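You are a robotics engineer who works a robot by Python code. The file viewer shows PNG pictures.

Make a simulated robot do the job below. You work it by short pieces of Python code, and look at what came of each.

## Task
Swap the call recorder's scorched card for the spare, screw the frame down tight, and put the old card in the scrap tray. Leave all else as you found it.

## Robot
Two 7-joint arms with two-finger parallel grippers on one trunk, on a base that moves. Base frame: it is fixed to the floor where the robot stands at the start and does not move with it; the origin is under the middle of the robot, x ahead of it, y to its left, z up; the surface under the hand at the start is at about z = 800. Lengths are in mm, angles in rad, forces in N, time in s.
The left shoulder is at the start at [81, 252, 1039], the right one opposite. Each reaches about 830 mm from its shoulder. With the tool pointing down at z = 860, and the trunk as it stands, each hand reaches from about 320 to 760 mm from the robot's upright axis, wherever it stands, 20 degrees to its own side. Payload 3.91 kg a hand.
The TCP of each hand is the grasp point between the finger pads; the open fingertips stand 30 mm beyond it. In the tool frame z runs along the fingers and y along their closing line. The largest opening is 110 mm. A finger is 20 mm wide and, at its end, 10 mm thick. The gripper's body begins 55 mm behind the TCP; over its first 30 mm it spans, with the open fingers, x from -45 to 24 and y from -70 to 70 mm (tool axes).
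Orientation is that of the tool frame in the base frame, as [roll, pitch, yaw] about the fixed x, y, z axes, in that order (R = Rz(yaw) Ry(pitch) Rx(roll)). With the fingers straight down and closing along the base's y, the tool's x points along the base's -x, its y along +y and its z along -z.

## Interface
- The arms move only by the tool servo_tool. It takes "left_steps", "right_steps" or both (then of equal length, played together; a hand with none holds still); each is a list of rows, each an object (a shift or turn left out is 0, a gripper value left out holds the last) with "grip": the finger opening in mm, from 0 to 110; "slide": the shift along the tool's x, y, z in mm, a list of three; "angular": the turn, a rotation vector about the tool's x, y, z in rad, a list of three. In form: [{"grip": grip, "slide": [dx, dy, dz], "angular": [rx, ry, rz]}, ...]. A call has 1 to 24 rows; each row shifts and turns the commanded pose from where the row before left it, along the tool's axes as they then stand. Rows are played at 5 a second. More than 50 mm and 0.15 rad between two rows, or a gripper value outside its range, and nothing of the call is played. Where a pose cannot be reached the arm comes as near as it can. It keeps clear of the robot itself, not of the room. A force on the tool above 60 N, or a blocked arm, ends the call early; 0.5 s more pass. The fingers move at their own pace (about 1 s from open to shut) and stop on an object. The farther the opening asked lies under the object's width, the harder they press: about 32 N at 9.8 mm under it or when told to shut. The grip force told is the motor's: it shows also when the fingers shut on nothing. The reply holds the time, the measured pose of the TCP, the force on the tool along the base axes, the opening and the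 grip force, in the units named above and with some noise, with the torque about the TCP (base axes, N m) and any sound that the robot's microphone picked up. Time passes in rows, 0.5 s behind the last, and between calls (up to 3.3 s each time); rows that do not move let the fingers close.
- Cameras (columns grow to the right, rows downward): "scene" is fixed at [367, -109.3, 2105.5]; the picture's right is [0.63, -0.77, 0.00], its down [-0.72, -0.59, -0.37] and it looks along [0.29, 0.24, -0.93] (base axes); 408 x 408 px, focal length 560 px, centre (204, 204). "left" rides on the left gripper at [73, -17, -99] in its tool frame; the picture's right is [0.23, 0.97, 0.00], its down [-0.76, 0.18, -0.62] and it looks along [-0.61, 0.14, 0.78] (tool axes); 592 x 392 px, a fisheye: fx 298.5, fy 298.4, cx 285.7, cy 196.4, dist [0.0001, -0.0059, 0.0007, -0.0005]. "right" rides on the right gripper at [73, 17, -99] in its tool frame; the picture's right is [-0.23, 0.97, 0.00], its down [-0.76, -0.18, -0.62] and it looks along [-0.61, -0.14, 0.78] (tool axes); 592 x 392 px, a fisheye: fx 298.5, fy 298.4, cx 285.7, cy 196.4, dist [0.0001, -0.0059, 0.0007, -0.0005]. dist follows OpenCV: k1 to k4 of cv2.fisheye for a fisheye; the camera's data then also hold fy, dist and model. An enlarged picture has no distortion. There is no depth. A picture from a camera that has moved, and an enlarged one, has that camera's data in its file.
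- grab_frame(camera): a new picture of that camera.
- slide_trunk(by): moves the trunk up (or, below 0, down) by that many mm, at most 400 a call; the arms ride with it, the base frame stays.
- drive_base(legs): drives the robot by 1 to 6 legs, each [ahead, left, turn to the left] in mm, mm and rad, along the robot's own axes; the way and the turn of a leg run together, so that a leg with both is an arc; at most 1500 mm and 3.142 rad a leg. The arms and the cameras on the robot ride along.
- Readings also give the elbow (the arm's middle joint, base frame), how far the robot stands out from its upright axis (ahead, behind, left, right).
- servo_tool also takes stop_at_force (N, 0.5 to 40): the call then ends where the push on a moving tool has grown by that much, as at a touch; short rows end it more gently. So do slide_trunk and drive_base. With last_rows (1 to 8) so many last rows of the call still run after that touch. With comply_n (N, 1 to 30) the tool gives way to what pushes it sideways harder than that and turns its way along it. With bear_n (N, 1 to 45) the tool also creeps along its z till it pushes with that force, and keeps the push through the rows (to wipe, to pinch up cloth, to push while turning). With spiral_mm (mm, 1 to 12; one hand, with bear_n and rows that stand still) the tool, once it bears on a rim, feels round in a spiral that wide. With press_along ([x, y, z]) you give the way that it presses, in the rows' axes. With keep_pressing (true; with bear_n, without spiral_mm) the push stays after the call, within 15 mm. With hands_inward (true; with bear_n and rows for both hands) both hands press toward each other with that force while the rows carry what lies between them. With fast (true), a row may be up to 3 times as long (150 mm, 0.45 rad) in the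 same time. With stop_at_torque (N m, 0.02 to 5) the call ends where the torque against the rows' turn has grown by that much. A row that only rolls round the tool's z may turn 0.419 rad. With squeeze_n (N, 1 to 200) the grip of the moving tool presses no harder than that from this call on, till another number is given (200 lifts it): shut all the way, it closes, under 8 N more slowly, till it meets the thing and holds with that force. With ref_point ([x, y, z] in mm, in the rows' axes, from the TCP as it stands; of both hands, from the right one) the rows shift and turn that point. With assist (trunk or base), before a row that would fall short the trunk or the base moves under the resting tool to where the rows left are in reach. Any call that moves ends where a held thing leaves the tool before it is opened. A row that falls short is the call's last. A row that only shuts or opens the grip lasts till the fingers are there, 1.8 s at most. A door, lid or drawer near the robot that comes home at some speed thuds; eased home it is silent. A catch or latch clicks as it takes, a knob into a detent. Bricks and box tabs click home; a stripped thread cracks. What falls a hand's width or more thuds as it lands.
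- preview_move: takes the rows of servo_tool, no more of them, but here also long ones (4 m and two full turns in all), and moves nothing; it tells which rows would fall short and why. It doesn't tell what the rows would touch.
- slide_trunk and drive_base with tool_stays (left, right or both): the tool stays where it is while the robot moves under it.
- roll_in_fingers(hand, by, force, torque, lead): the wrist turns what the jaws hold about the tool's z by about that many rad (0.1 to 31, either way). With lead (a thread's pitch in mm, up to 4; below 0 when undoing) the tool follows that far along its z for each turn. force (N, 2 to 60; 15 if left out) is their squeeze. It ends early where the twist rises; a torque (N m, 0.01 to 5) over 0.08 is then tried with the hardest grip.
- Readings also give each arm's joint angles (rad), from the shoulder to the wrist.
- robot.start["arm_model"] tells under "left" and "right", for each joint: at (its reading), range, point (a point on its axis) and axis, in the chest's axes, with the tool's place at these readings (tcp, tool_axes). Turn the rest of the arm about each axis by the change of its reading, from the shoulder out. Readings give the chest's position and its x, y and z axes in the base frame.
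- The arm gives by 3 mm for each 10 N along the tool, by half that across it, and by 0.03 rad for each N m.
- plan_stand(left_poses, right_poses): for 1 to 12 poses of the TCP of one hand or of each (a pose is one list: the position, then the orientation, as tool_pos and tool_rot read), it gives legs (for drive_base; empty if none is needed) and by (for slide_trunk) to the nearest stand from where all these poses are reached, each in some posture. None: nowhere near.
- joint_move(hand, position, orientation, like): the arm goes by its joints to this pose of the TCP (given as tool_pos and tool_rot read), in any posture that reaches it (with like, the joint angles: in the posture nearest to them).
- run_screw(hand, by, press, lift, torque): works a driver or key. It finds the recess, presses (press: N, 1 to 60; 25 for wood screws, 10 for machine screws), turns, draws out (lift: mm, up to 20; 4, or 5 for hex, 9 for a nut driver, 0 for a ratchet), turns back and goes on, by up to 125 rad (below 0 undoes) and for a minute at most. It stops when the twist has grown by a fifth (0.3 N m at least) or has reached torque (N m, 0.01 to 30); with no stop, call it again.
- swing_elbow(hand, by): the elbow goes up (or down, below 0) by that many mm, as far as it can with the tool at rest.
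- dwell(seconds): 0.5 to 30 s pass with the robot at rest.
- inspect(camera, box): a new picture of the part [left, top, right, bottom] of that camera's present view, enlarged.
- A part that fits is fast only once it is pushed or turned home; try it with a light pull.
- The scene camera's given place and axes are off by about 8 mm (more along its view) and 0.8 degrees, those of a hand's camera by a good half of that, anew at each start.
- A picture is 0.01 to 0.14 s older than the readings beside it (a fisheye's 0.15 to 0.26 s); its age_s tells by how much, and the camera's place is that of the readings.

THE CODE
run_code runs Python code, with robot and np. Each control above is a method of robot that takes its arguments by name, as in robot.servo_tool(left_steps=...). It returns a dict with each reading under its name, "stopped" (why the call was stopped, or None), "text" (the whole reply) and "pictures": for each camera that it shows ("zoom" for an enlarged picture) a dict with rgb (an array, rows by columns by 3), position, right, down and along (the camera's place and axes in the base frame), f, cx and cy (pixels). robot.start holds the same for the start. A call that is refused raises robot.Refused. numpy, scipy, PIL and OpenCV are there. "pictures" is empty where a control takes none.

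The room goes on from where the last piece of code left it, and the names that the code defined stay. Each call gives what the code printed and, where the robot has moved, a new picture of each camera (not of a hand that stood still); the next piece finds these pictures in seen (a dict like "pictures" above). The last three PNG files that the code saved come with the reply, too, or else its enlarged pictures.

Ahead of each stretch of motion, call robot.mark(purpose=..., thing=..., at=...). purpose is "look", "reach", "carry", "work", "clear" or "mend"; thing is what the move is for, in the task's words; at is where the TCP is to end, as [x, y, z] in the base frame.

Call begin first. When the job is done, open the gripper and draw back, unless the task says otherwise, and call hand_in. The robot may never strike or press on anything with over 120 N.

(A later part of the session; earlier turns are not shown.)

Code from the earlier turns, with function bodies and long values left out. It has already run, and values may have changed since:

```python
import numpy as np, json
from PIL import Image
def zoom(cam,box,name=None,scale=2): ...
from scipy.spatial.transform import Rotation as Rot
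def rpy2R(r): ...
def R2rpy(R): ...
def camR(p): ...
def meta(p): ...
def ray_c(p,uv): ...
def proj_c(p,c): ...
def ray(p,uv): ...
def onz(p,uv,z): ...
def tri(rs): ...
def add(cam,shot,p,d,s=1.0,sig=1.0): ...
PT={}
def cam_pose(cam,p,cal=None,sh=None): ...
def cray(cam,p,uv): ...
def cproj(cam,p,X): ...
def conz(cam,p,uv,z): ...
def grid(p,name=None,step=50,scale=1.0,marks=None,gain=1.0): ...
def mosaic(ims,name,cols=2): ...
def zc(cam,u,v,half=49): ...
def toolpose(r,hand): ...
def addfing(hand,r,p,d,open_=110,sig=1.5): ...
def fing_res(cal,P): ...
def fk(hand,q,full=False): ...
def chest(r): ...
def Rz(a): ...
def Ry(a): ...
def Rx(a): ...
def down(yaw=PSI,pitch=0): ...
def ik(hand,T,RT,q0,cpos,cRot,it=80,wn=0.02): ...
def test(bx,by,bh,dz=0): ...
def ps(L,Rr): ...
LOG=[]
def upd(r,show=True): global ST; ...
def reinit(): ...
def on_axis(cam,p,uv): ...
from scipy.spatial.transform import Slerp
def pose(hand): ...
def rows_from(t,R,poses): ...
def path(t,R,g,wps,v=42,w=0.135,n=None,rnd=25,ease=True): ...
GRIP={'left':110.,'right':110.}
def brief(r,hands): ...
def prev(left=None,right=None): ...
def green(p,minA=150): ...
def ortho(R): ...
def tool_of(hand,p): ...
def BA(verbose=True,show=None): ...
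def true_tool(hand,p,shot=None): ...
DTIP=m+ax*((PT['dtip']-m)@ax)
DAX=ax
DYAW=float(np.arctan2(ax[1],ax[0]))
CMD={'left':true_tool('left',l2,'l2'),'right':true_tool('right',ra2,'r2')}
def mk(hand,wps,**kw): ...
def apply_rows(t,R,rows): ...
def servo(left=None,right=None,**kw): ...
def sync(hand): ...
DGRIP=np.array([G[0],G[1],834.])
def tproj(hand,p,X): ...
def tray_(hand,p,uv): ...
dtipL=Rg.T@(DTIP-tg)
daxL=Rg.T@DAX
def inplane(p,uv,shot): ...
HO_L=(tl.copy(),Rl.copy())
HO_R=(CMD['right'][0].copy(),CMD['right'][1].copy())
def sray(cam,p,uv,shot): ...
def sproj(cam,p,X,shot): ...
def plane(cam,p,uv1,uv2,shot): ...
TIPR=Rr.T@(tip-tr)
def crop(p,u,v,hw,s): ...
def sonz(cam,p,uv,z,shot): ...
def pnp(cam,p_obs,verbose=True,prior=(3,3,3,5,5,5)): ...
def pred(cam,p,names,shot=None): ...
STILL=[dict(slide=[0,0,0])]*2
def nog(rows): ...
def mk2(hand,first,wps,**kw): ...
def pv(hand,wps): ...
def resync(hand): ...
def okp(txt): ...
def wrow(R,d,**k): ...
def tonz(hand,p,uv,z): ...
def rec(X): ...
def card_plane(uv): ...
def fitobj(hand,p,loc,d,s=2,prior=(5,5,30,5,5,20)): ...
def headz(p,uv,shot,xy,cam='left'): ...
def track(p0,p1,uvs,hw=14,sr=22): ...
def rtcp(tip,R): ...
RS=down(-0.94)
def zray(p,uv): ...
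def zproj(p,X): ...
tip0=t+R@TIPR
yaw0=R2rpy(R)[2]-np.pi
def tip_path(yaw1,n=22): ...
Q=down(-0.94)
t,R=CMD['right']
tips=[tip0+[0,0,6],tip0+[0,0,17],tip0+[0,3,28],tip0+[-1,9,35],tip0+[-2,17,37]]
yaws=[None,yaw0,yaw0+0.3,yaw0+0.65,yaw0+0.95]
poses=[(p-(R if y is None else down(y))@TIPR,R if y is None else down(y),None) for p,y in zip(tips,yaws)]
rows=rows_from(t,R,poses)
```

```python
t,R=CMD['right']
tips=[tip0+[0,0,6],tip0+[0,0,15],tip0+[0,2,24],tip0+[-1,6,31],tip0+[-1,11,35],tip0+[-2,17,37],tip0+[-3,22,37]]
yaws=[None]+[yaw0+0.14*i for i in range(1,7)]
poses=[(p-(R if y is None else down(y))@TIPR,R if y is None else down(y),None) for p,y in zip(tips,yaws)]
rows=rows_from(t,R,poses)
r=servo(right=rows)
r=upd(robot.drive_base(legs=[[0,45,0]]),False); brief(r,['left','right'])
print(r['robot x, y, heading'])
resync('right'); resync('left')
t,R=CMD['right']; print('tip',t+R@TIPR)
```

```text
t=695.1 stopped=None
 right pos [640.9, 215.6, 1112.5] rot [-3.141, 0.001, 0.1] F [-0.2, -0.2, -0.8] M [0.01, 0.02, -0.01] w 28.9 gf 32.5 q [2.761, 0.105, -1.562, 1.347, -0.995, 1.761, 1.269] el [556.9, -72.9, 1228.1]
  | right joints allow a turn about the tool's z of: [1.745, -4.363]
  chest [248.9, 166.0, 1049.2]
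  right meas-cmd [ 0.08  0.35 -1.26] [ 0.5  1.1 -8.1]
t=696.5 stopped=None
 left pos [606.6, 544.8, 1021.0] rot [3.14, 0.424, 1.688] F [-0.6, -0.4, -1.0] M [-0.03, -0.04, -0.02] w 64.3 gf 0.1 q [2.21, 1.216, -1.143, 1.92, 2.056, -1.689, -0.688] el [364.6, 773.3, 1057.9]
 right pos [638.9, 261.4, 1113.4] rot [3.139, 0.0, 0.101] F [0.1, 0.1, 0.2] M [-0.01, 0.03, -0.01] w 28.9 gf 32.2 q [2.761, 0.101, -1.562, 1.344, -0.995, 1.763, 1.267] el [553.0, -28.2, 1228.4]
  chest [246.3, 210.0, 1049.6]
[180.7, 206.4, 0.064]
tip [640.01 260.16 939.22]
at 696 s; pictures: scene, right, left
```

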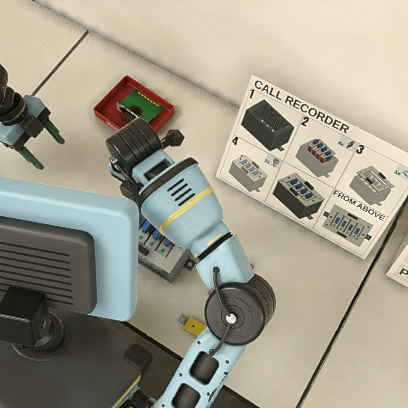

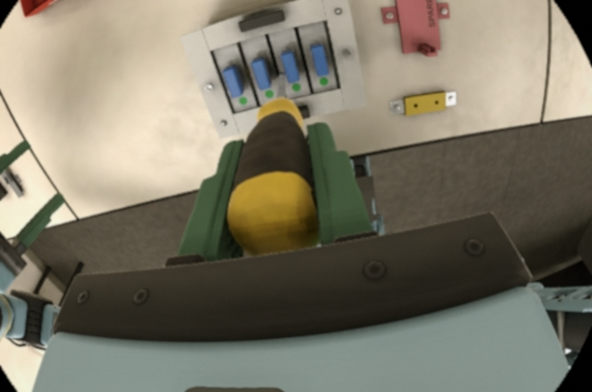

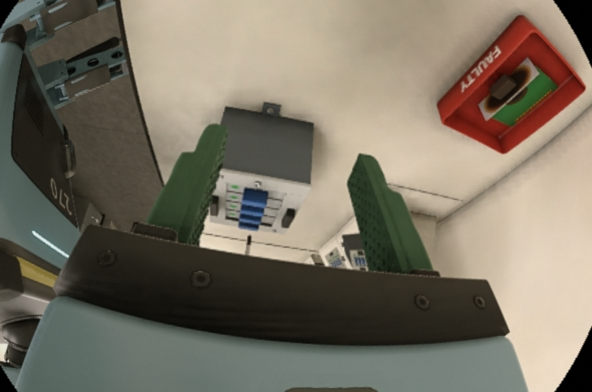

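```python
t,R=CMD['right']; tip1=t+R@TIPR; y0=R2rpy(R)[2]-np.pi; print(y0)
n=15; y1=-1.0
P=path(tip1,R,0,[(PT['sL']+[0,-5,33],None,None),(PT['sL']+[0,0,7],None,None)],n=n,rnd=10)
poses=[]
for i,(p,_,_) in enumerate(P):
    Q=down(y0+(y1-y0)*(i+1)/n); poses.append((p-Q@TIPR,Q,None))
rows=rows_from(t,R,poses)
print([ (p+Q@TIPR).round(0).tolist() for p,Q,_ in poses][-7:])
txt=robot.preview_move(right_steps=rows+[dict(slide=[0,0,10]),dict(angular=[0,0,3.0])])['text']; print(txt)
if okp(txt):
    r=servo(right=rows+STILL)
    zr=zoom('right',[235,25,333,123],'zr.png',1)
    t,R=tool_of('right',zr); print('tip by readings',t+R@TIPR)
    print('tip px',tproj('right',zr,TIPR),'head px',cproj('right',zr,PT['sL']))
    Image.fromarray(zr['rgb']).crop((240,250,340,350)).resize((800,800),Image.BICUBIC).save('c.png')
```

```text
-3.040210516783553
[[628.0, 322.0, 939.0], [627.0, 328.0, 939.0], [626.0, 333.0, 936.0], [626.0, 336.0, 931.0], [626.0, 337.0, 924.0], [626.0, 339.0, 916.0], [626.0, 339.0, 913.0]]
every row is in reach
t=699.9 stopped=None
 right pos [624.1, 338.0, 1087.9] rot [3.141, 0.0, 2.14] F [0.5, -0.5, -0.7] M [-0.01, 0.02, 0.03] w 28.9 gf 32.1 q [2.604, -0.124, -1.389, 1.182, -1.192, 1.836, -0.675] el [565.0, 51.3, 1184.6]
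  | left_mean force: [-0.18, 0.04, -0.08]
  | right_mean force: [-0.27, 0.25, -1.07]
  | right joints allow a turn about the tool's z of: [3.84, -2.269]
  chest [245.4, 209.9, 1050.5]
  right meas-cmd [-1.57 -0.44  0.86] [ 0.3 -0.5 -1.6]
tip by readings [624.32 340.82 914.1 ]
tip px [289.82 308.77] head px [296.83 308.07]
at 700 s; pictures: scene, right, zr.png, c.png
```

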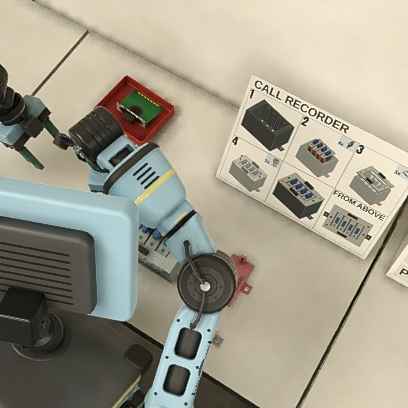

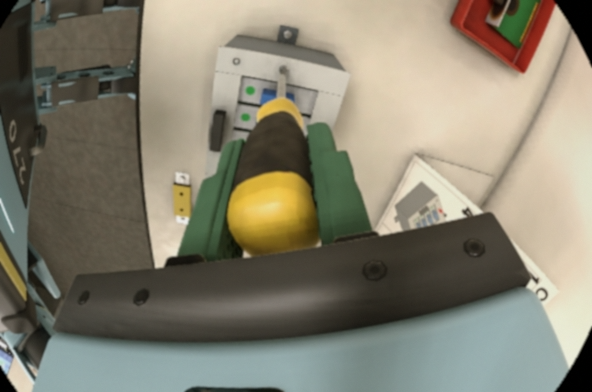

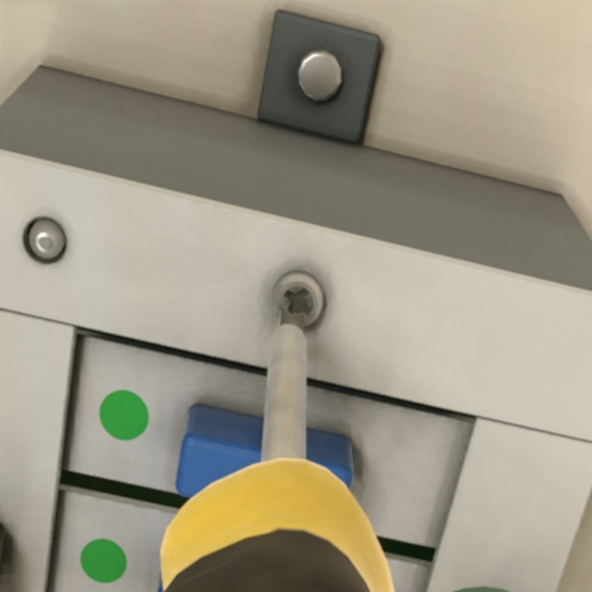

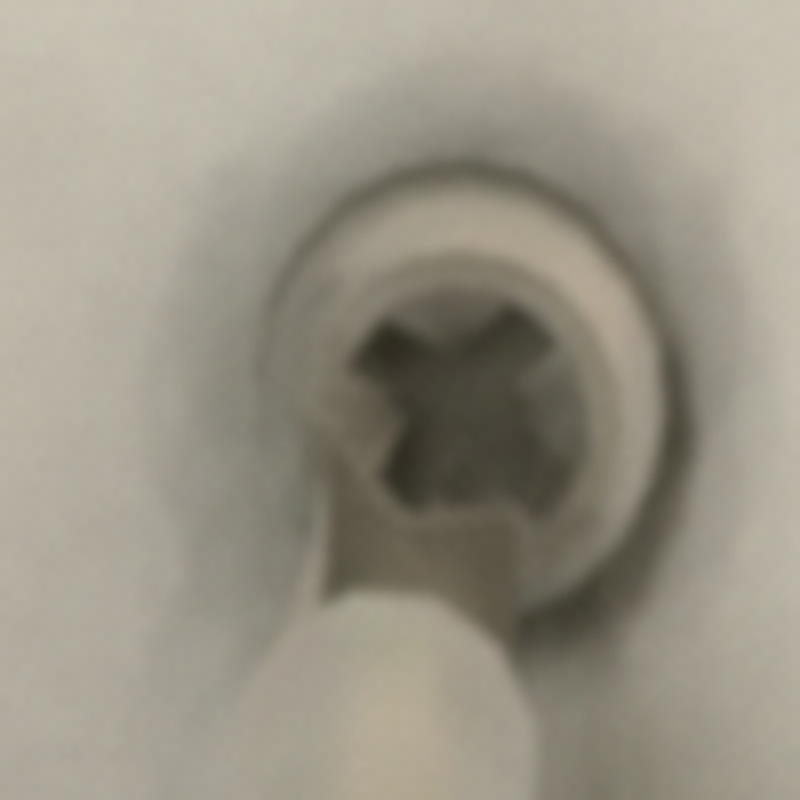

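```python
hz=R.T@(PT['sL']-t)
h=tonz('right',zr,(298,301),hz[2]); tp=tonz('right',zr,(292.3,310.8),TIPR[2]); print('offset',h-tp,'tip now',tp)
if np.linalg.norm((h-tp)[:2])<1.6:
    robot.mark(purpose='work',thing='left frame screw',at=[float(x) for x in rtcp(PT['sL']+[0,0,-3],RS)])
    r=upd(robot.run_screw(hand='right',by=6.3,press=12,lift=4))
    zr2=zoom('right',[235,25,333,123],'zr.png',1)
    resync('right'); t,R=CMD['right']; print('tip',t+R@TIPR, 'z axis',R[:,2])
```

```text
offset [-0.63  0.86  7.82] tip now [  0.16   1.22 173.76]
time_s: 725.7
left_tool_pos: [606.5, 544.3, 1021.4]
left_tool_rot: [3.14, 0.424, 1.688]
left_wrist_force: [0.1, 0.6, 0.0]
left_torque: [0.02, -0.01, -0.02]
left_grip_width: 64.3
left_finger_force: 0.1
left_joint angles: [2.206, 1.216, -1.145, 1.922, 2.054, -1.688, -0.688]
left_elbow: [367.5, 772.3, 1060.9]
right_tool_pos: [623.3, 338.7, 1076.6]
right_tool_rot: [-3.122, 0.006, -0.958]
right_wrist_force: [0.0, -1.0, -0.8]
right_torque: [-0.07, 0.09, 0.03]
right_grip_width: 28.9
right_finger_force: 32.2
right_joint angles: [2.824, -0.101, -1.731, 1.234, -0.88, 1.58, 2.316]
right_elbow: [532.3, 38.5, 1237.9]
trunk travel left (down, up): [-301.0, 213.0]
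robot x, y, heading: [180.7, 206.6, 0.064]
stands out: [510.0, 316.0, 628.0, 312.0]
chest position: [245.3, 209.8, 1050.4]
chest axes: [[0.8315, 0.0551, -0.5528], [-0.066, 0.9978, 0.0002], [0.5516, 0.0364, 0.8333]]
turned: 1.763
stopped: the grip bears no more twist
tip [625.78 339.61 902.58] z axis [ 0.01  0.02 -1.  ]
at 726 s; pictures: scene, right, zr.png
```

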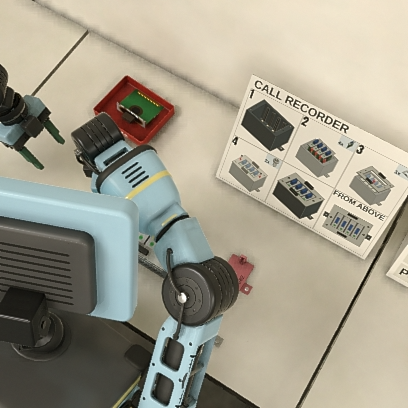

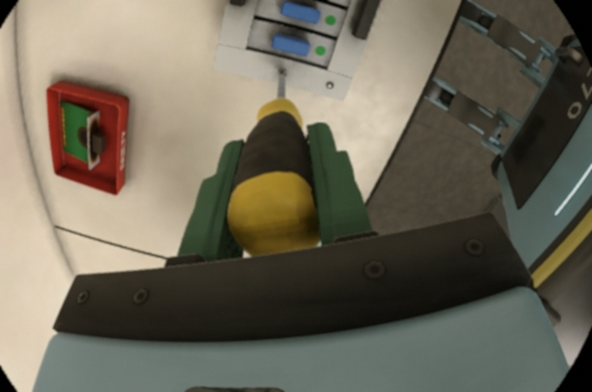

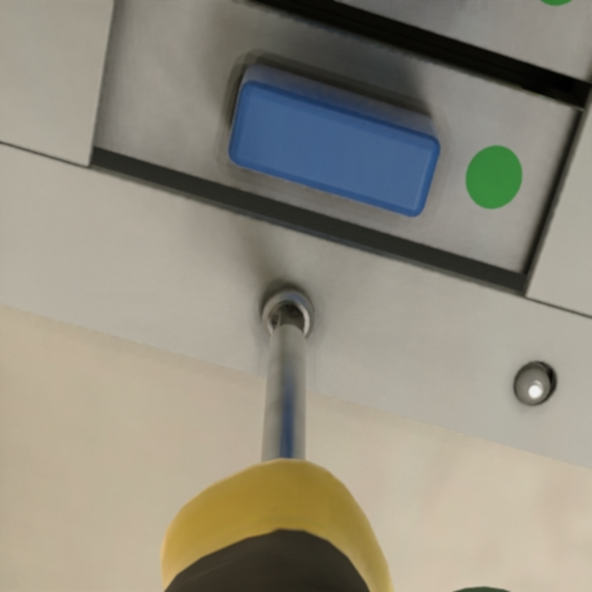

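```python
rows=[dict(angular=[0,0,0.05]) for _ in range(6)]
r=servo(right=rows,bear_n=12,stop_at_torque=0.3,ref_point=[float(x) for x in TIPR])
resync('right'); resync('left')
print(CMD)
print('HO_L',HO_L); print('HO_R',HO_R); print('dtipL',dtipL,'daxL',daxL,'DGRIP',DGRIP,'DYAW',DYAW,'DTIP',DTIP,'DAX',DAX)
for i,l in enumerate(LOG[:8]):
    print(i,l['time_s'],l['left_tool_pos'],l['left_tool_rot'],l['left_grip_width'],l['left_joint angles'],'|',l['right_tool_pos'],l['right_tool_rot'],l['right_grip_width'],l['right_joint angles'],l['robot x, y, heading'])
```

```text
t=726.6 stopped=stopped in row 3 (right hand): the torque grew by the amount asked; the commanded pose is now the measured one
 right pos [624.5, 338.6, 1076.5] rot [-3.127, 0.002, -0.988] F [-0.3, 0.3, -0.5] M [-0.04, -0.01, 0.02] w 28.9 gf 32.1 q [2.827, -0.11, -1.735, 1.225, -0.876, 1.585, 2.342] el [531.8, 42.1, 1237.9]
  | right joints allow a turn about the tool's z of: [0.698, -5.411]
  | stopped in row 3 (right hand): the torque grew by the amount asked; the commanded pose is now the measured one
  chest [245.5, 210.1, 1050.4]
  right meas-cmd [0.55 0.66 0.17] [ -8.7  -1.8 270.2]
{'left': (array([ 607.05,  544.79, 1020.79]), array([[-0.11,  0.99,  0.05],
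       [ 0.91,  0.12, -0.41],
       [-0.41,  0.  , -0.91]])), 'right': (array([ 624.46,  338.54, 1076.55]), array([[ 0.55, -0.83,  0.01],
       [-0.83, -0.55,  0.01],
       [-0.  , -0.01, -1.  ]]))}
HO_L (array([ 623.51,  326.01, 1063.43]), array([[-0.  ,  1.  ,  0.07],
       [ 0.07,  0.07, -1.  ],
       [-1.  ,  0.  , -0.07]]))
HO_R (array([ 625.4,  303.4, 1112. ]), array([[-1.  , -0.07,  0.  ],
       [-0.07,  1.  ,  0.  ],
       [ 0.  , -0.  , -1.  ]]))
dtipL [121.72   0.    29.35] daxL [-1.    0.   -0.07] DGRIP [566.09 632.86 834.  ] DYAW 0.10244068127856958 DTIP [445.01 620.41 804.65] DAX [0.99 0.1  0.07]
0 2.4 [515.4, 549.5, 1088.4] [3.141, 0.0, -3.075] 110.0 [0.487, 2.107, 0.635, 2.086, 2.288, -1.693, 0.764] | [613.2, 212.4, 1106.2] [3.139, 0.001, -3.074] 110.1 [2.487, 0.166, -1.176, 1.55, -1.222, 2.004, -1.614] [181.6, 189.8, 0.064]
1 6.3 [565.8, 629.6, 904.8] [3.14, -0.003, -3.037] 110.0 [1.936, 1.421, -1.152, 2.094, 1.644, -1.763, 0.712] | [614.0, 213.9, 1105.7] [3.141, -0.001, -3.074] 110.1 [2.489, 0.166, -1.18, 1.552, -1.22, 2.0, -1.614] [182.0, 190.3, 0.064]
2 8.2 [565.2, 632.8, 832.9] [3.14, -0.001, -3.037] 26.5 [1.874, 1.445, -1.323, 2.105, 1.524, -1.566, 0.695] | [614.1, 213.8, 1105.6] [3.141, -0.001, -3.074] 110.1 [2.485, 0.168, -1.182, 1.553, -1.222, 1.998, -1.614] [182.0, 190.3, 0.064]
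3 12.7 [623.6, 325.7, 1064.5] [3.13, 1.503, 1.631] 26.6 [1.745, 1.021, -0.946, 2.1, 2.519, -0.686, -0.923] | [562.9, 303.0, 1116.4] [3.14, 0.004, -3.077] 58.1 [2.66, -0.052, -1.3, 1.403, -1.1, 1.861, -1.545] [182.0, 190.3, 0.064]
4 14.6 [623.6, 325.6, 1064.4] [3.138, 1.503, 1.638] 26.6 [1.745, 1.021, -0.948, 2.1, 2.519, -0.684, -0.922] | [626.5, 304.2, 1112.8] [3.141, -0.002, -3.071] 29.1 [2.623, -0.086, -1.339, 1.187, -1.189, 1.899, -1.756] [182.0, 190.3, 0.064]
5 18.9 [610.4, 499.4, 1020.7] [3.136, 0.421, 1.695] 63.6 [2.089, 1.131, -0.981, 1.96, 2.004, -1.716, -0.564] | [627.5, 340.1, 1092.4] [-3.14, -0.002, -3.071] 29.1 [2.707, -0.178, -1.522, 1.08, -1.063, 1.77, -1.824] [182.0, 190.3, 0.064]
6 19.6 [610.5, 499.4, 1020.8] [3.136, 0.421, 1.695] 63.6 [2.089, 1.131, -0.981, 1.96, 2.004, -1.716, -0.564] | [626.9, 338.4, 1085.6] [3.141, -0.002, -3.071] 29.1 [2.697, -0.168, -1.525, 1.105, -1.066, 1.758, -1.813] [182.0, 190.3, 0.064]
7 73.6 [610.4, 499.4, 1020.9] [3.136, 0.421, 1.695] 63.6 [2.079, 1.134, -0.986, 1.963, 1.998, -1.707, -0.569] | [626.4, 339.9, 1083.0] [-3.135, 0.005, 2.198] 29.1 [2.616, -0.182, -1.428, 1.105, -1.18, 1.822, -0.766] [182.0, 190.3, 0.064]
at 727 s; pictures: scene
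```

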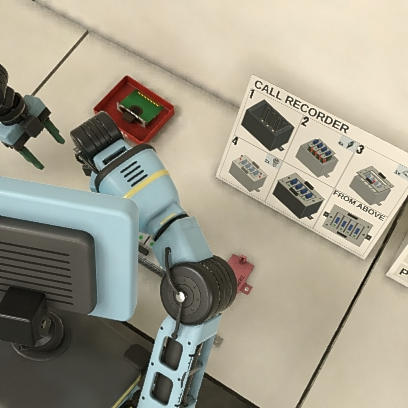

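```python
t,R=CMD['right']; tip0=t+R@TIPR; yaw0=R2rpy(R)[2]-np.pi
TIPN=np.array([0.4,1.05,173.8])
RHO=HO_L[1]; yR=0.0708-np.pi; RR2=down(yR)
tipH=np.array([626,330,940.])
n=12
tips=[tip0+[0,0,6],tip0+[0,0,15],tip0+[0,0,24],tip0+[0,-2,31],tip0+[0,-5,35]]+[tipH]*4
yaws=[None]+list(np.linspace(yaw0,yR,9)[1:])
tips[5]=(tips[4]+tipH)/2
poses=[(p-(R if y is None else down(y))@TIPN,R if y is None else down(y),None) for p,y in zip(tips,yaws)]
Rrows=rows_from(t,R,poses)
tL=tipH-RHO@dtipL; print('left goal',tL,'axis',RHO@daxL)
GRIP['left']=64
Lrows=mk('left',[(tL-75*RHO[:,2],RHO,54),(tL,RHO,54)],n=13,rnd=20)
Rrows+= [dict(slide=[0,0,0])]*(len(Lrows)-len(Rrows))
tt,RR_=CMD['left']
for row in Lrows:
    tt,RR_=apply_rows(tt,RR_,[row]); print(tt.round(0),(tt+30*RR_[:,2]).round(0),np.linalg.norm(row['slide']).round(1),np.linalg.norm(row['angular']).round(3))
print(max(np.linalg.norm(x.get('angular',[0])) for x in Rrows))
txt=robot.preview_move(left_steps=Lrows,right_steps=Rrows)['text']; print(txt)
```

```text
left goal [ 624.51  351.01 1063.43] axis [ 0. -0.  1.]
[ 608.  538. 1024.] [609. 524. 997.] 7.9 0.066
[ 609.  525. 1029.] [ 611.  509. 1004.] 13.1 0.11
[ 610.  513. 1033.] [ 612.  494. 1011.] 13.1 0.11
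[ 611.  501. 1038.] [ 614.  479. 1018.] 13.1 0.11
[ 613.  489. 1043.] [ 615.  465. 1025.] 13.1 0.11
[ 614.  477. 1048.] [ 616.  451. 1033.] 13.1 0.11
[ 615.  465. 1053.] [ 617.  438. 1040.] 13.1 0.11
[ 616.  453. 1058.] [ 619.  424. 1048.] 13.1 0.11
[ 618.  441. 1062.] [ 620.  411. 1056.] 13.1 0.11
[ 619.  427. 1067.] [ 621.  398. 1064.] 14.2 0.11
[ 621.  400. 1067.] [ 623.  370. 1065.] 27.2 0.028
[ 623.  366. 1064.] [ 626.  336. 1062.] 34.1 0.0
[ 625.  351. 1063.] [ 627.  321. 1061.] 15.3 0.0
0.13313404868682227
every row is in reach
at 727 s; pictures: scene
```

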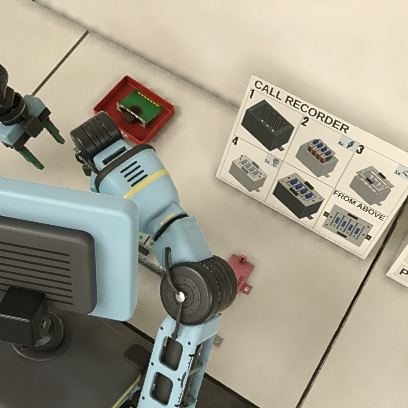

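```python
Lrows=mk('left',[(tL-75*RHO[:,2],RHO,54),(tL,RHO,54)],n=14,rnd=18,v=24)
Rrows=Rrows[:9]; Rrows+= [dict(slide=[0,0,0])]*(len(Lrows)-len(Rrows))
print([round(float(np.linalg.norm(x['slide']))) for x in Lrows], max(np.linalg.norm(x['angular']) for x in Lrows))
txt=robot.preview_move(left_steps=Lrows,right_steps=Rrows)['text']; print(txt)
if okp(txt):
    robot.mark(purpose='carry',thing='screwdriver, back to the left hand',at=[float(x) for x in tipH-RR2@TIPN])
    r=servo(left=Lrows+STILL,right=Rrows+STILL,squeeze_n=200)
    GRIP['left']=54
    tl,Rl=pose('left'); tr,Rr=pose('right')
    print('tip in left',Rl.T@(tr+Rr@TIPN-tl),'wanted',dtipL,'axis',Rl.T@(-Rr[:,2]))
```

```text
[8, 14, 14, 14, 14, 14, 14, 14, 14, 16, 19, 20, 20, 9] 0.11509132352707065
every row is in reach
t=729.9 stopped=None
 left pos [623.3, 352.0, 1063.0] rot [3.137, 1.505, 1.638] F [-0.3, 0.6, 0.4] M [0.01, 0.02, 0.01] w 53.7 gf 0.2 q [1.667, 1.023, -0.862, 2.086, 2.501, -0.737, -0.92] el [406.0, 748.2, 969.2]
 right pos [625.5, 331.3, 1113.3] rot [-3.139, 0.004, 0.07] F [0.1, 0.7, -0.7] M [-0.01, 0.0, -0.01] w 28.9 gf 31.9 q [2.709, -0.112, -1.478, 1.133, -1.068, 1.812, 1.33] el [551.6, 44.3, 1221.5]
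  | left_mean force: [0.11, -0.09, -0.14]
  | right_mean force: [-0.29, -0.28, -0.73]
  | left joints allow a turn about the tool's z of: [2.443, -4.189]
  | right joints allow a turn about the tool's z of: [1.745, -4.363]
  chest [245.3, 210.6, 1052.9]
  left meas-cmd [-1.21  0.99 -0.43] [-1.8 -0.4  1. ]
  right meas-cmd [-0.03  0.28 -0.5 ] [ 2.3  4.2 -0.8]
tip in left [121.83   0.38  29.48] wanted [121.72   0.    29.35] axis [-1.    0.   -0.06]
at 730 s; pictures: scene, right, left
```

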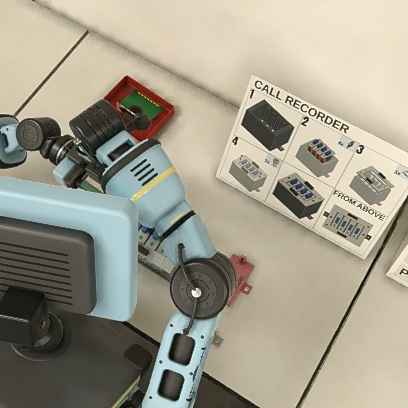

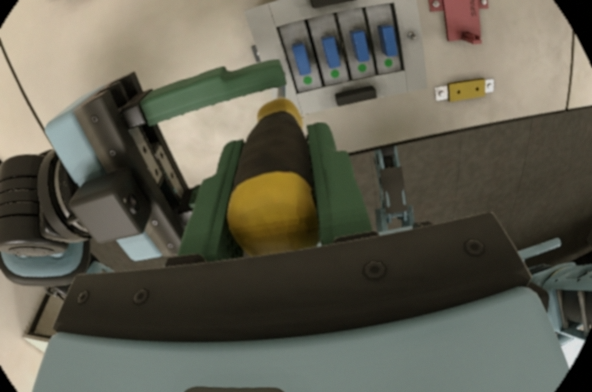

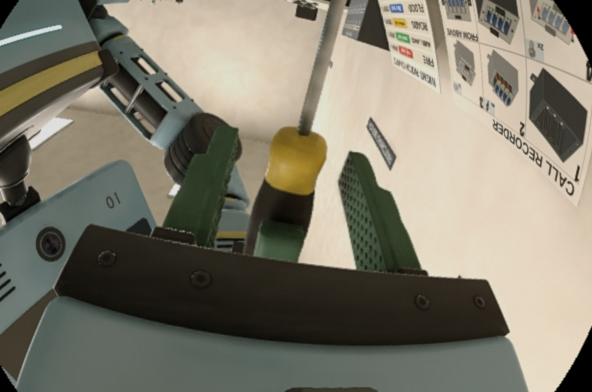

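```python
robot.mark(purpose='reach',thing='screwdriver handle',at=[float(x) for x in CMD['left'][0]])
r=servo(left=[dict(grip=0),dict(slide=[0,0,0])],squeeze_n=200)
GRIP['left']=0
print(r['right_wrist_force'],r['right_torque'],r['right_tool_pos'])
```

```text
t=730.9 stopped=None
 left pos [622.7, 351.5, 1061.7] rot [-3.123, 1.505, 1.661] F [3.2, 0.7, 0.7] M [-0.01, 0.02, 0.02] w 26.5 gf 31.8 q [1.667, 1.023, -0.862, 2.084, 2.501, -0.735, -0.92] el [406.0, 748.2, 969.2]
  | left_mean force: [1.58, 0.3, -0.07]
  | right_mean force: [-1.81, 0.05, -0.68]
  | left joints allow a turn about the tool's z of: [2.443, -4.189]
  chest [245.4, 210.5, 1052.8]
  left meas-cmd [-1.81  0.49 -1.73] [-1.9  1.1  0.9]
[-1.8, -0.7, -1.5] [0.02, 0.06, 0.04] [625.0, 331.2, 1113.3]
at 731 s; pictures: scene, left
```

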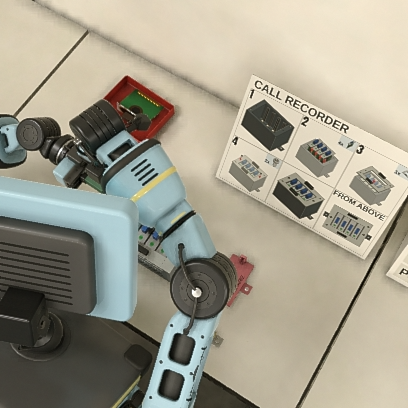

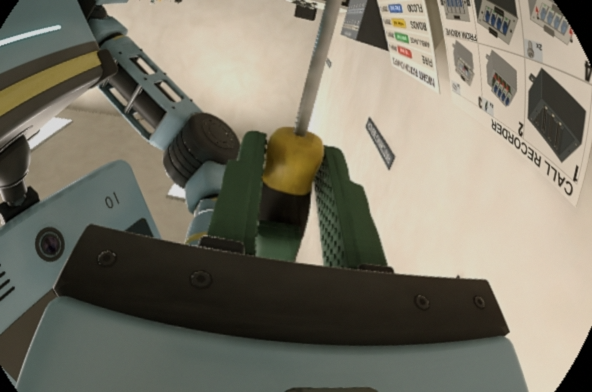

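```python
tr,Rr=CMD['right']; GRIP['right']=58
back=[dict(grip=58)]+rows_from(tr,Rr,[(tr+[-14,-1,2],Rr,None),(tr+[-36,-3,5],Rr,None),(tr+[-54,-14,8],Rr,None)])
t2,R2_=apply_rows(tr,Rr,back)
RD_=down(DYAW)
tl,Rl=CMD['left']
sl=Slerp([0,1],Rot.from_matrix([Rl,RD_])); ang=np.linalg.norm(Rot.from_matrix(Rl.T@RD_).as_rotvec()); print(ang)
wps=[((615,440,1062),sl(0.2).as_matrix(),None),((590,575,1000),sl(0.68).as_matrix(),None),((566.1,632.9,905),RD_,None),((566.1,632.9,846),RD_,None)]
Lrows=mk('left',wps,n=20,rnd=22,v=30)
Rrows=rows_from(t2,R2_,path(t2,R2_,58,[((560,200,1125),None,70),((540,-60,1110),down(yR+0.0),90)],n=14))
Rrows+=[dict(slide=[0,0,0])]*(20-len(Rrows))
tt,Q=CMD['left']
for row in Lrows:
    tt,Q=apply_rows(tt,Q,[row]); print(tt.round(0),'tip',(tt+Q@dtipL).round(0),'butt',(tt+Q@(dtipL+206*daxL)).round(0),'cam',(tt+Q@np.array([73,-17,-99])).round(0),np.linalg.norm(row['slide']).round(1),np.linalg.norm(row['angular']).round(3))
Z=[dict(slide=[0,0,0])]*4
print(robot.preview_move(left_steps=Z+Lrows,right_steps=back+Rrows)['text'])
```

```text
2.074979514449717
[ 623.  367. 1063.] tip [620. 350. 939.] butt [ 629.  343. 1145.] cam [ 591.  470. 1002.] 15.9 0.074
[ 620.  393. 1063.] tip [608. 384. 938.] butt [ 634.  365. 1142.] cam [ 576.  497. 1011.] 26.5 0.123
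[ 617.  419. 1062.] tip [597. 417. 939.] butt [ 639.  388. 1138.] cam [ 562.  523. 1021.] 26.5 0.123
[ 614.  442. 1059.] tip [585. 446. 938.] butt [ 644.  408. 1131.] cam [ 549.  544. 1029.] 23.4 0.123
[ 611.  460. 1053.] tip [572. 469. 934.] butt [ 649.  424. 1120.] cam [ 537.  558. 1034.] 19.4 0.123
[ 608.  477. 1045.] tip [560. 489. 930.] butt [ 654.  440. 1107.] cam [ 525.  569. 1038.] 18.6 0.123
[ 605.  494. 1037.] tip [547. 509. 927.] butt [ 658.  457. 1093.] cam [ 516.  580. 1042.] 18.6 0.123
[ 602.  510. 1030.] tip [535. 528. 925.] butt [ 661.  474. 1079.] cam [ 507.  589. 1046.] 18.6 0.123
[ 599.  527. 1022.] tip [523. 545. 924.] butt [ 664.  493. 1064.] cam [ 500.  597. 1051.] 18.6 0.123
[ 596.  544. 1014.] tip [511. 562. 924.] butt [ 667.  512. 1050.] cam [ 495.  604. 1055.] 18.6 0.123
[ 593.  560. 1007.] tip [501. 577. 924.] butt [ 668.  532. 1035.] cam [ 491.  610. 1058.] 18.6 0.123
[589. 575. 996.] tip [490. 590. 921.] butt [ 668.  551. 1017.] cam [ 488.  614. 1058.] 18.6 0.123
[585. 587. 980.] tip [480. 599. 914.] butt [667. 568. 993.] cam [ 487.  614. 1051.] 20.2 0.123
[581. 598. 963.] tip [470. 605. 905.] butt [665. 584. 969.] cam [ 486.  613. 1042.] 21.1 0.123
[576. 608. 945.] tip [461. 611. 896.] butt [661. 601. 944.] cam [ 488.  611. 1032.] 21.1 0.123
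[572. 619. 928.] tip [453. 615. 887.] butt [657. 619. 920.] cam [ 490.  610. 1021.] 21.1 0.123
[568. 629. 909.] tip [447. 618. 877.] butt [652. 635. 895.] cam [ 494.  608. 1007.] 21.3 0.123
[566. 633. 885.] tip [445. 620. 856.] butt [650. 641. 870.] cam [495. 608. 984.] 24.0 0.036
[566. 633. 858.] tip [445. 620. 829.] butt [649. 641. 843.] cam [495. 609. 957.] 27.2 0.0
[566. 633. 846.] tip [445. 620. 817.] butt [649. 641. 831.] cam [495. 609. 945.] 12.3 0.0
every row is in reach
at 731 s; pictures: scene
```

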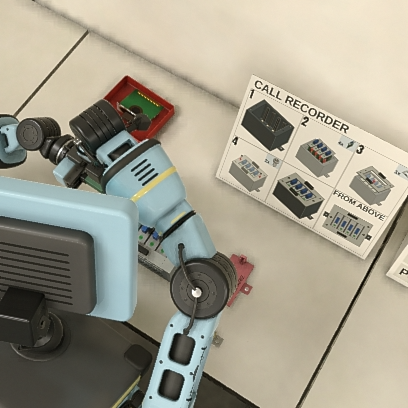

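```python
robot.mark(purpose='clear',thing='screwdriver (right hand lets go)',at=[float(x) for x in t2])
r=servo(right=back)
if r['stopped'] is None and 25<r['left_grip_width']<28:
    robot.mark(purpose='carry',thing='screwdriver, back to its place',at=[566.1,632.9,834.0])
    r=servo(left=Lrows+STILL,right=Rrows+STILL)
    GRIP['right']=90
```

```text
t=732.6 stopped=None
 right pos [571.1, 316.8, 1121.0] rot [-3.138, 0.0, 0.071] F [0.4, -0.1, -0.3] M [0.03, 0.04, 0.0] w 58.1 gf 0.1 q [2.747, -0.035, -1.422, 1.368, -1.004, 1.78, 1.508] el [546.9, 18.8, 1229.6]
  | right joints allow a turn about the tool's z of: [1.222, -4.538]
  chest [245.4, 210.4, 1052.8]
  right meas-cmd [-0.43 -0.22 -0.8 ] [3.6 0.3 0.2]
t=737.1 stopped=None
 left pos [566.1, 633.6, 843.8] rot [-3.14, 0.0, -3.04] F [-0.5, 0.1, 0.2] M [0.01, 0.01, 0.0] w 26.5 gf 31.9 q [1.794, 1.417, -1.194, 2.129, 1.536, -1.614, 0.735] el [303.3, 791.4, 1021.0]
 right pos [540.6, -63.1, 1109.4] rot [-3.138, -0.003, 0.069] F [0.0, -0.1, -0.9] M [0.0, 0.01, -0.02] w 89.8 gf 0.0 q [2.801, 1.094, -1.4, 2.107, -0.883, 2.009, 1.196] el [436.8, -310.3, 1150.8]
  | left_mean force: [-0.34, 0.21, 0.05]
  | right_mean force: [-0.17, -0.14, -0.11]
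  | left joints allow a turn about the tool's z of: [3.665, -2.269]
  | right joints allow a turn about the tool's z of: [1.745, -4.189]
  chest [245.2, 210.5, 1052.2]
  left meas-cmd [ 0.   0.7 -2.2] [-1.6 -0.2 -0.8]
  right meas-cmd [ 0.6 -3.1 -0.6] [ 3.8 -2.7 -1.8]
at 737 s; pictures: scene, right, left
```

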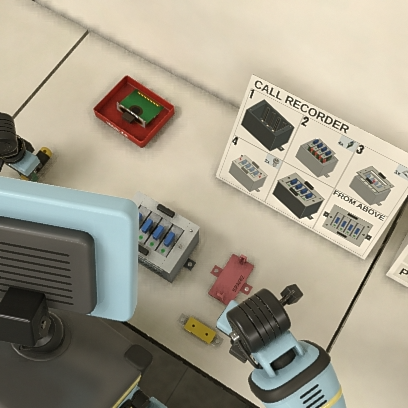

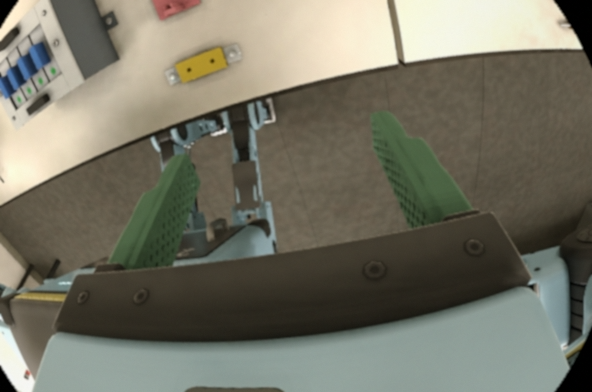

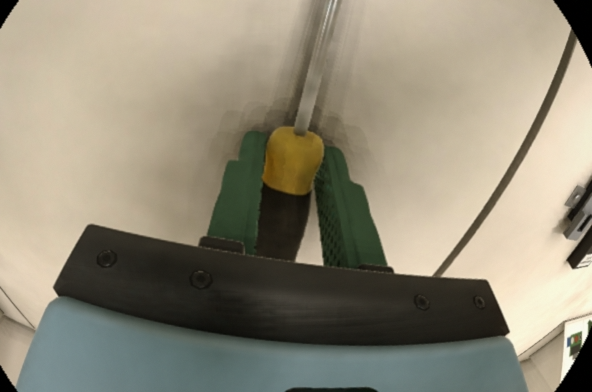

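```python
rows=[dict(slide=[0,0,d]) for d in (3,3,2,2,1.5,1.5,1,1,1,1)]
r=servo(left=rows,stop_at_force=2.0)
```

```text
t=739.1 stopped=stopped in row 7 (left hand): the force on the tool changed by as much as was asked; the commanded pose now lies on the row's line, as far along as the tool got
 left pos [566.6, 633.2, 833.0] rot [-3.14, 0.0, -3.04] F [0.3, -0.1, 0.0] M [-0.04, -0.02, 0.02] w 26.5 gf 31.5 q [1.77, 1.414, -1.204, 2.126, 1.515, -1.588, 0.735] el [300.7, 789.9, 1019.2]
  | left joints allow a turn about the tool's z of: [3.665, -2.269]
  | stopped in row 7 (left hand): the force on the tool changed by as much as was asked; the commanded pose now lies on the row's line, as far along as the tool got
  chest [245.2, 210.4, 1052.1]
  left meas-cmd [0.5 0.3 4. ] [-1.6 -0.2 -0.8]
at 739 s; pictures: scene, left
```

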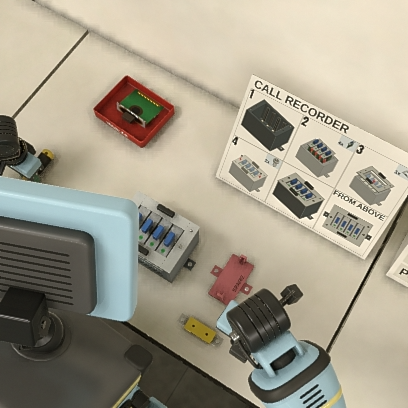

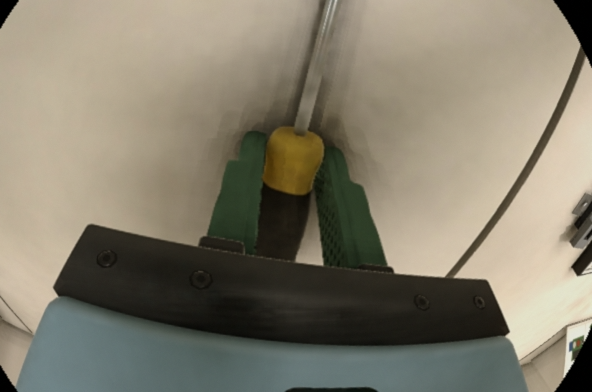

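```python
robot.mark(purpose='clear',thing='screwdriver',at=[545.0,600.0,1040.0])
r=servo(left=[dict(grip=36),dict(grip=50)]+STILL)
GRIP['left']=50
```

```text
t=740.4 stopped=None
 left pos [566.6, 633.2, 833.0] rot [-3.14, 0.0, -3.04] F [-0.1, -1.2, -0.2] M [0.01, -0.01, 0.0] w 49.5 gf 0.1 q [1.77, 1.414, -1.204, 2.126, 1.515, -1.588, 0.735] el [300.7, 789.9, 1019.2]
  | left_mean force: [0.12, -0.09, 0.2]
  | right_mean force: [-0.01, 0.04, 0.1]
  | left joints allow a turn about the tool's z of: [3.665, -2.269]
  chest [245.2, 210.4, 1052.2]
  left meas-cmd [0.5 0.3 4. ] [-1.6 -0.2 -0.8]
at 740 s; pictures: scene, left
```

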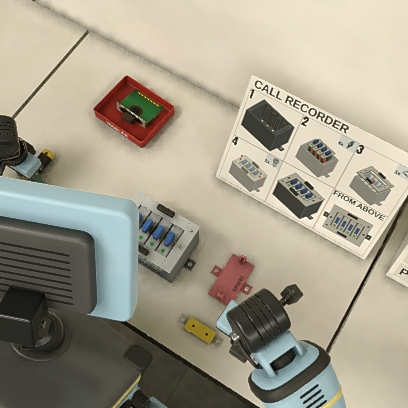

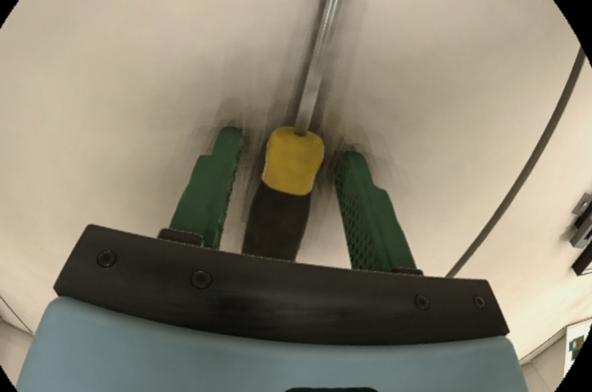

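```python
resync('left'); tl,Rl=CMD['left']
Lrows=mk2('left',[(tl+[0,0,10],None,56)],[(tl+[0,0,60],None,80),((545,600,1040),None,100)],n=7)
txt=robot.preview_move(left_steps=Lrows)['text']; print(txt)
if okp(txt):
    r=servo(left=Lrows+STILL)
    z1=zoom('scene',[120,180,220,280],'z1.png',2)
    z2=zoom('scene',[85,65,185,165],'z2.png',2)
    z3=zoom('right',[0,0,130,130],'z3.png',1)
```

```text
every row is in reach
t=742.9 stopped=None
 left pos [543.3, 599.4, 1041.6] rot [-3.141, 0.003, -3.042] F [-0.6, 0.6, -0.2] M [0.01, -0.01, 0.0] w 100.3 gf 0.2 q [2.487, 1.278, -1.309, 2.065, 1.957, -2.019, 0.923] el [336.4, 781.1, 1085.3]
  | left_mean force: [0.27, -0.04, -0.01]
  | right_mean force: [0.15, -0.05, -0.09]
  | left joints allow a turn about the tool's z of: [3.84, -2.094]
  chest [245.2, 210.4, 1052.1]
  left meas-cmd [-1.7 -0.6  1.6] [ 1.1 -3.6 -1. ]
at 743 s; pictures: scene, left, z1.png, z2.png, z3.png
```

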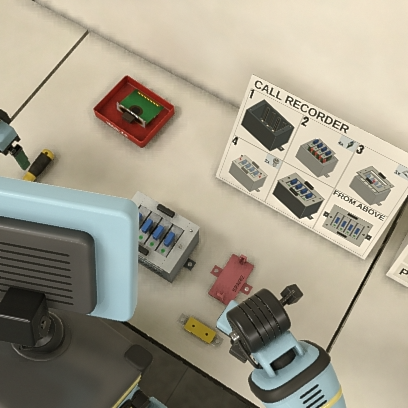

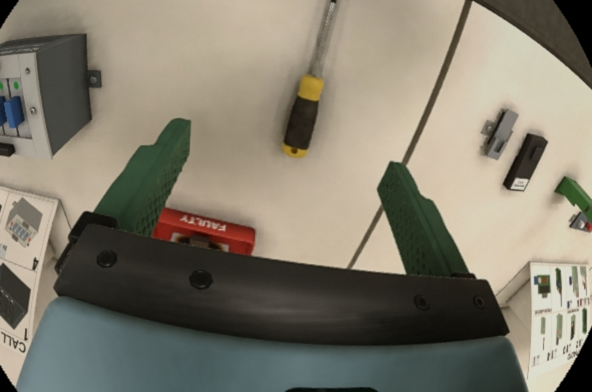

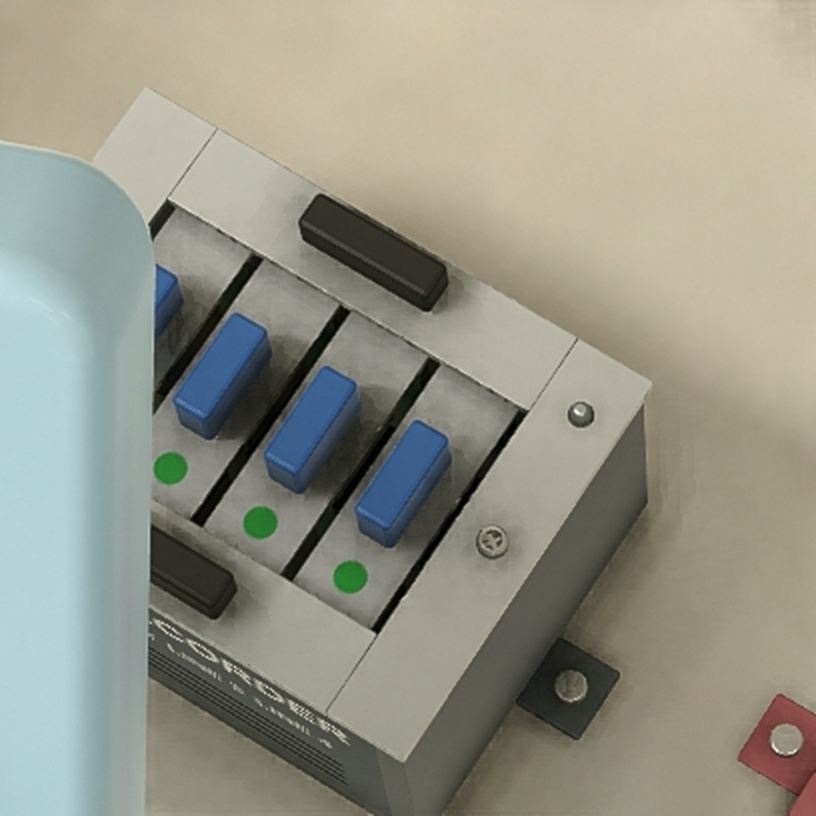

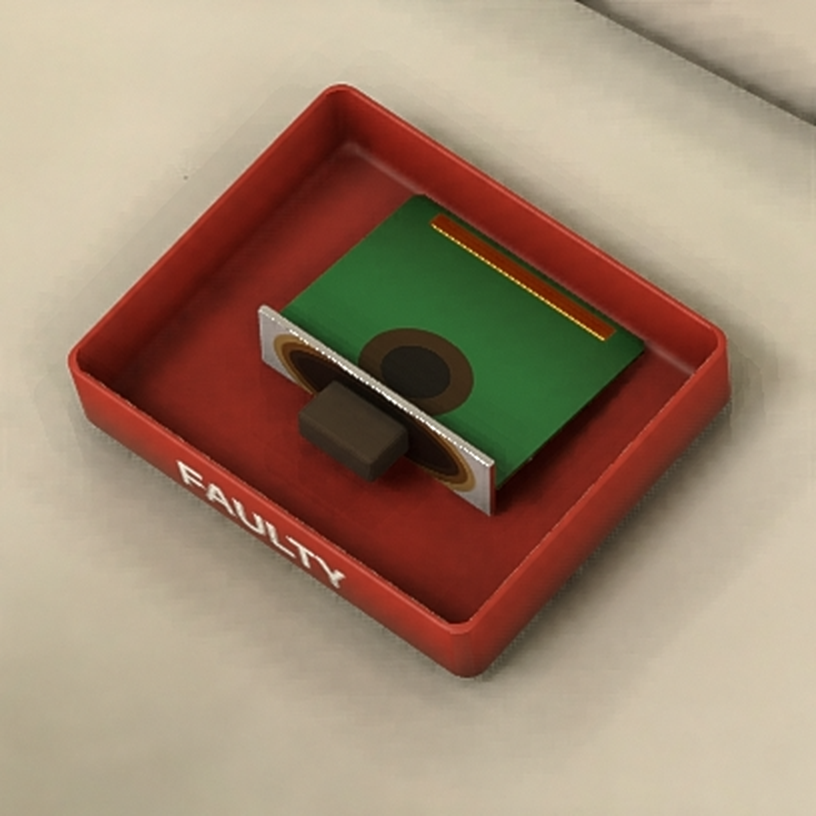

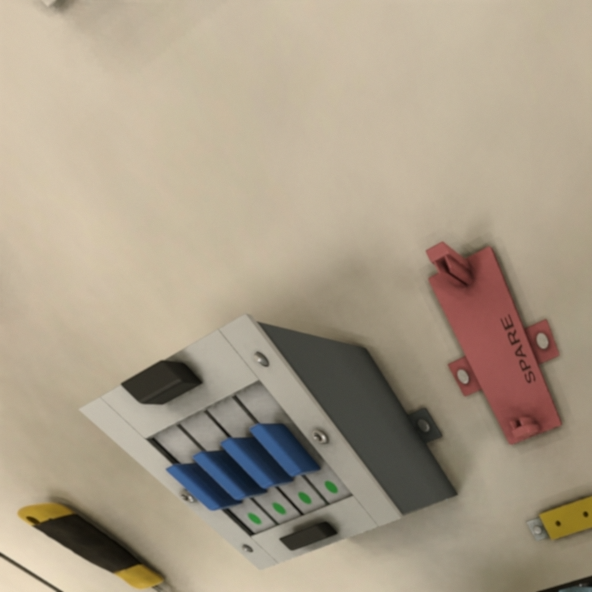

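```python
s0=robot.start['pictures']['scene']['rgb']; s1=robot.grab_frame(camera='scene')['pictures']['scene']['rgb']
Image.fromarray(np.hstack([s0,s1])).resize((1632,816),Image.LANCZOS).save('cmp.png')
z=zoom('left',[0,40,120,160],'zl.png',1)
f=robot.grab_frame(camera='left')['pictures']['left']
print('driver tip px expected',cproj('left',f,DTIP),'butt',cproj('left',f,DTIP+206*DAX))
```

```text
driver tip px expected [337.47 -13.57] butt [292.24 154.6 ]
at 743 s; pictures: cmp.png, zl.png
```

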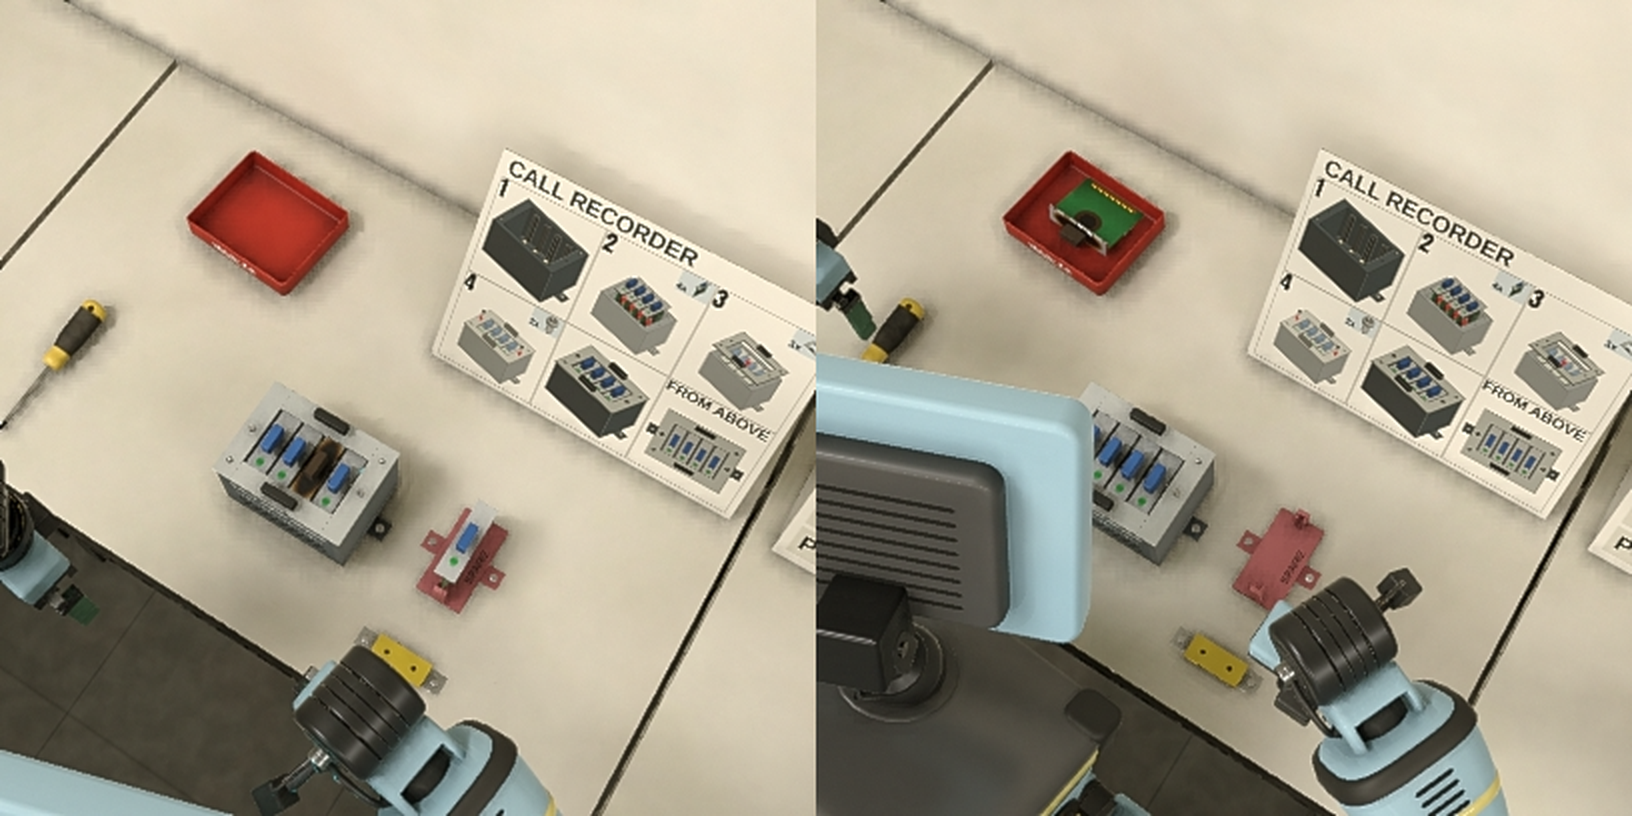

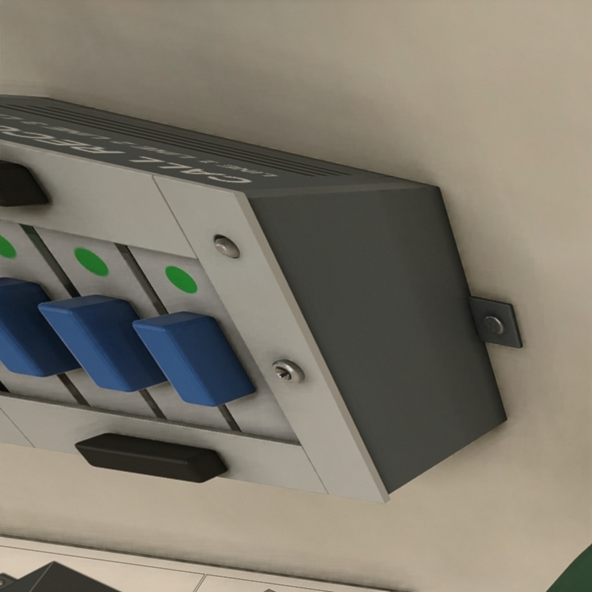

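Request:
hand_in()

```text
Handed in.
```

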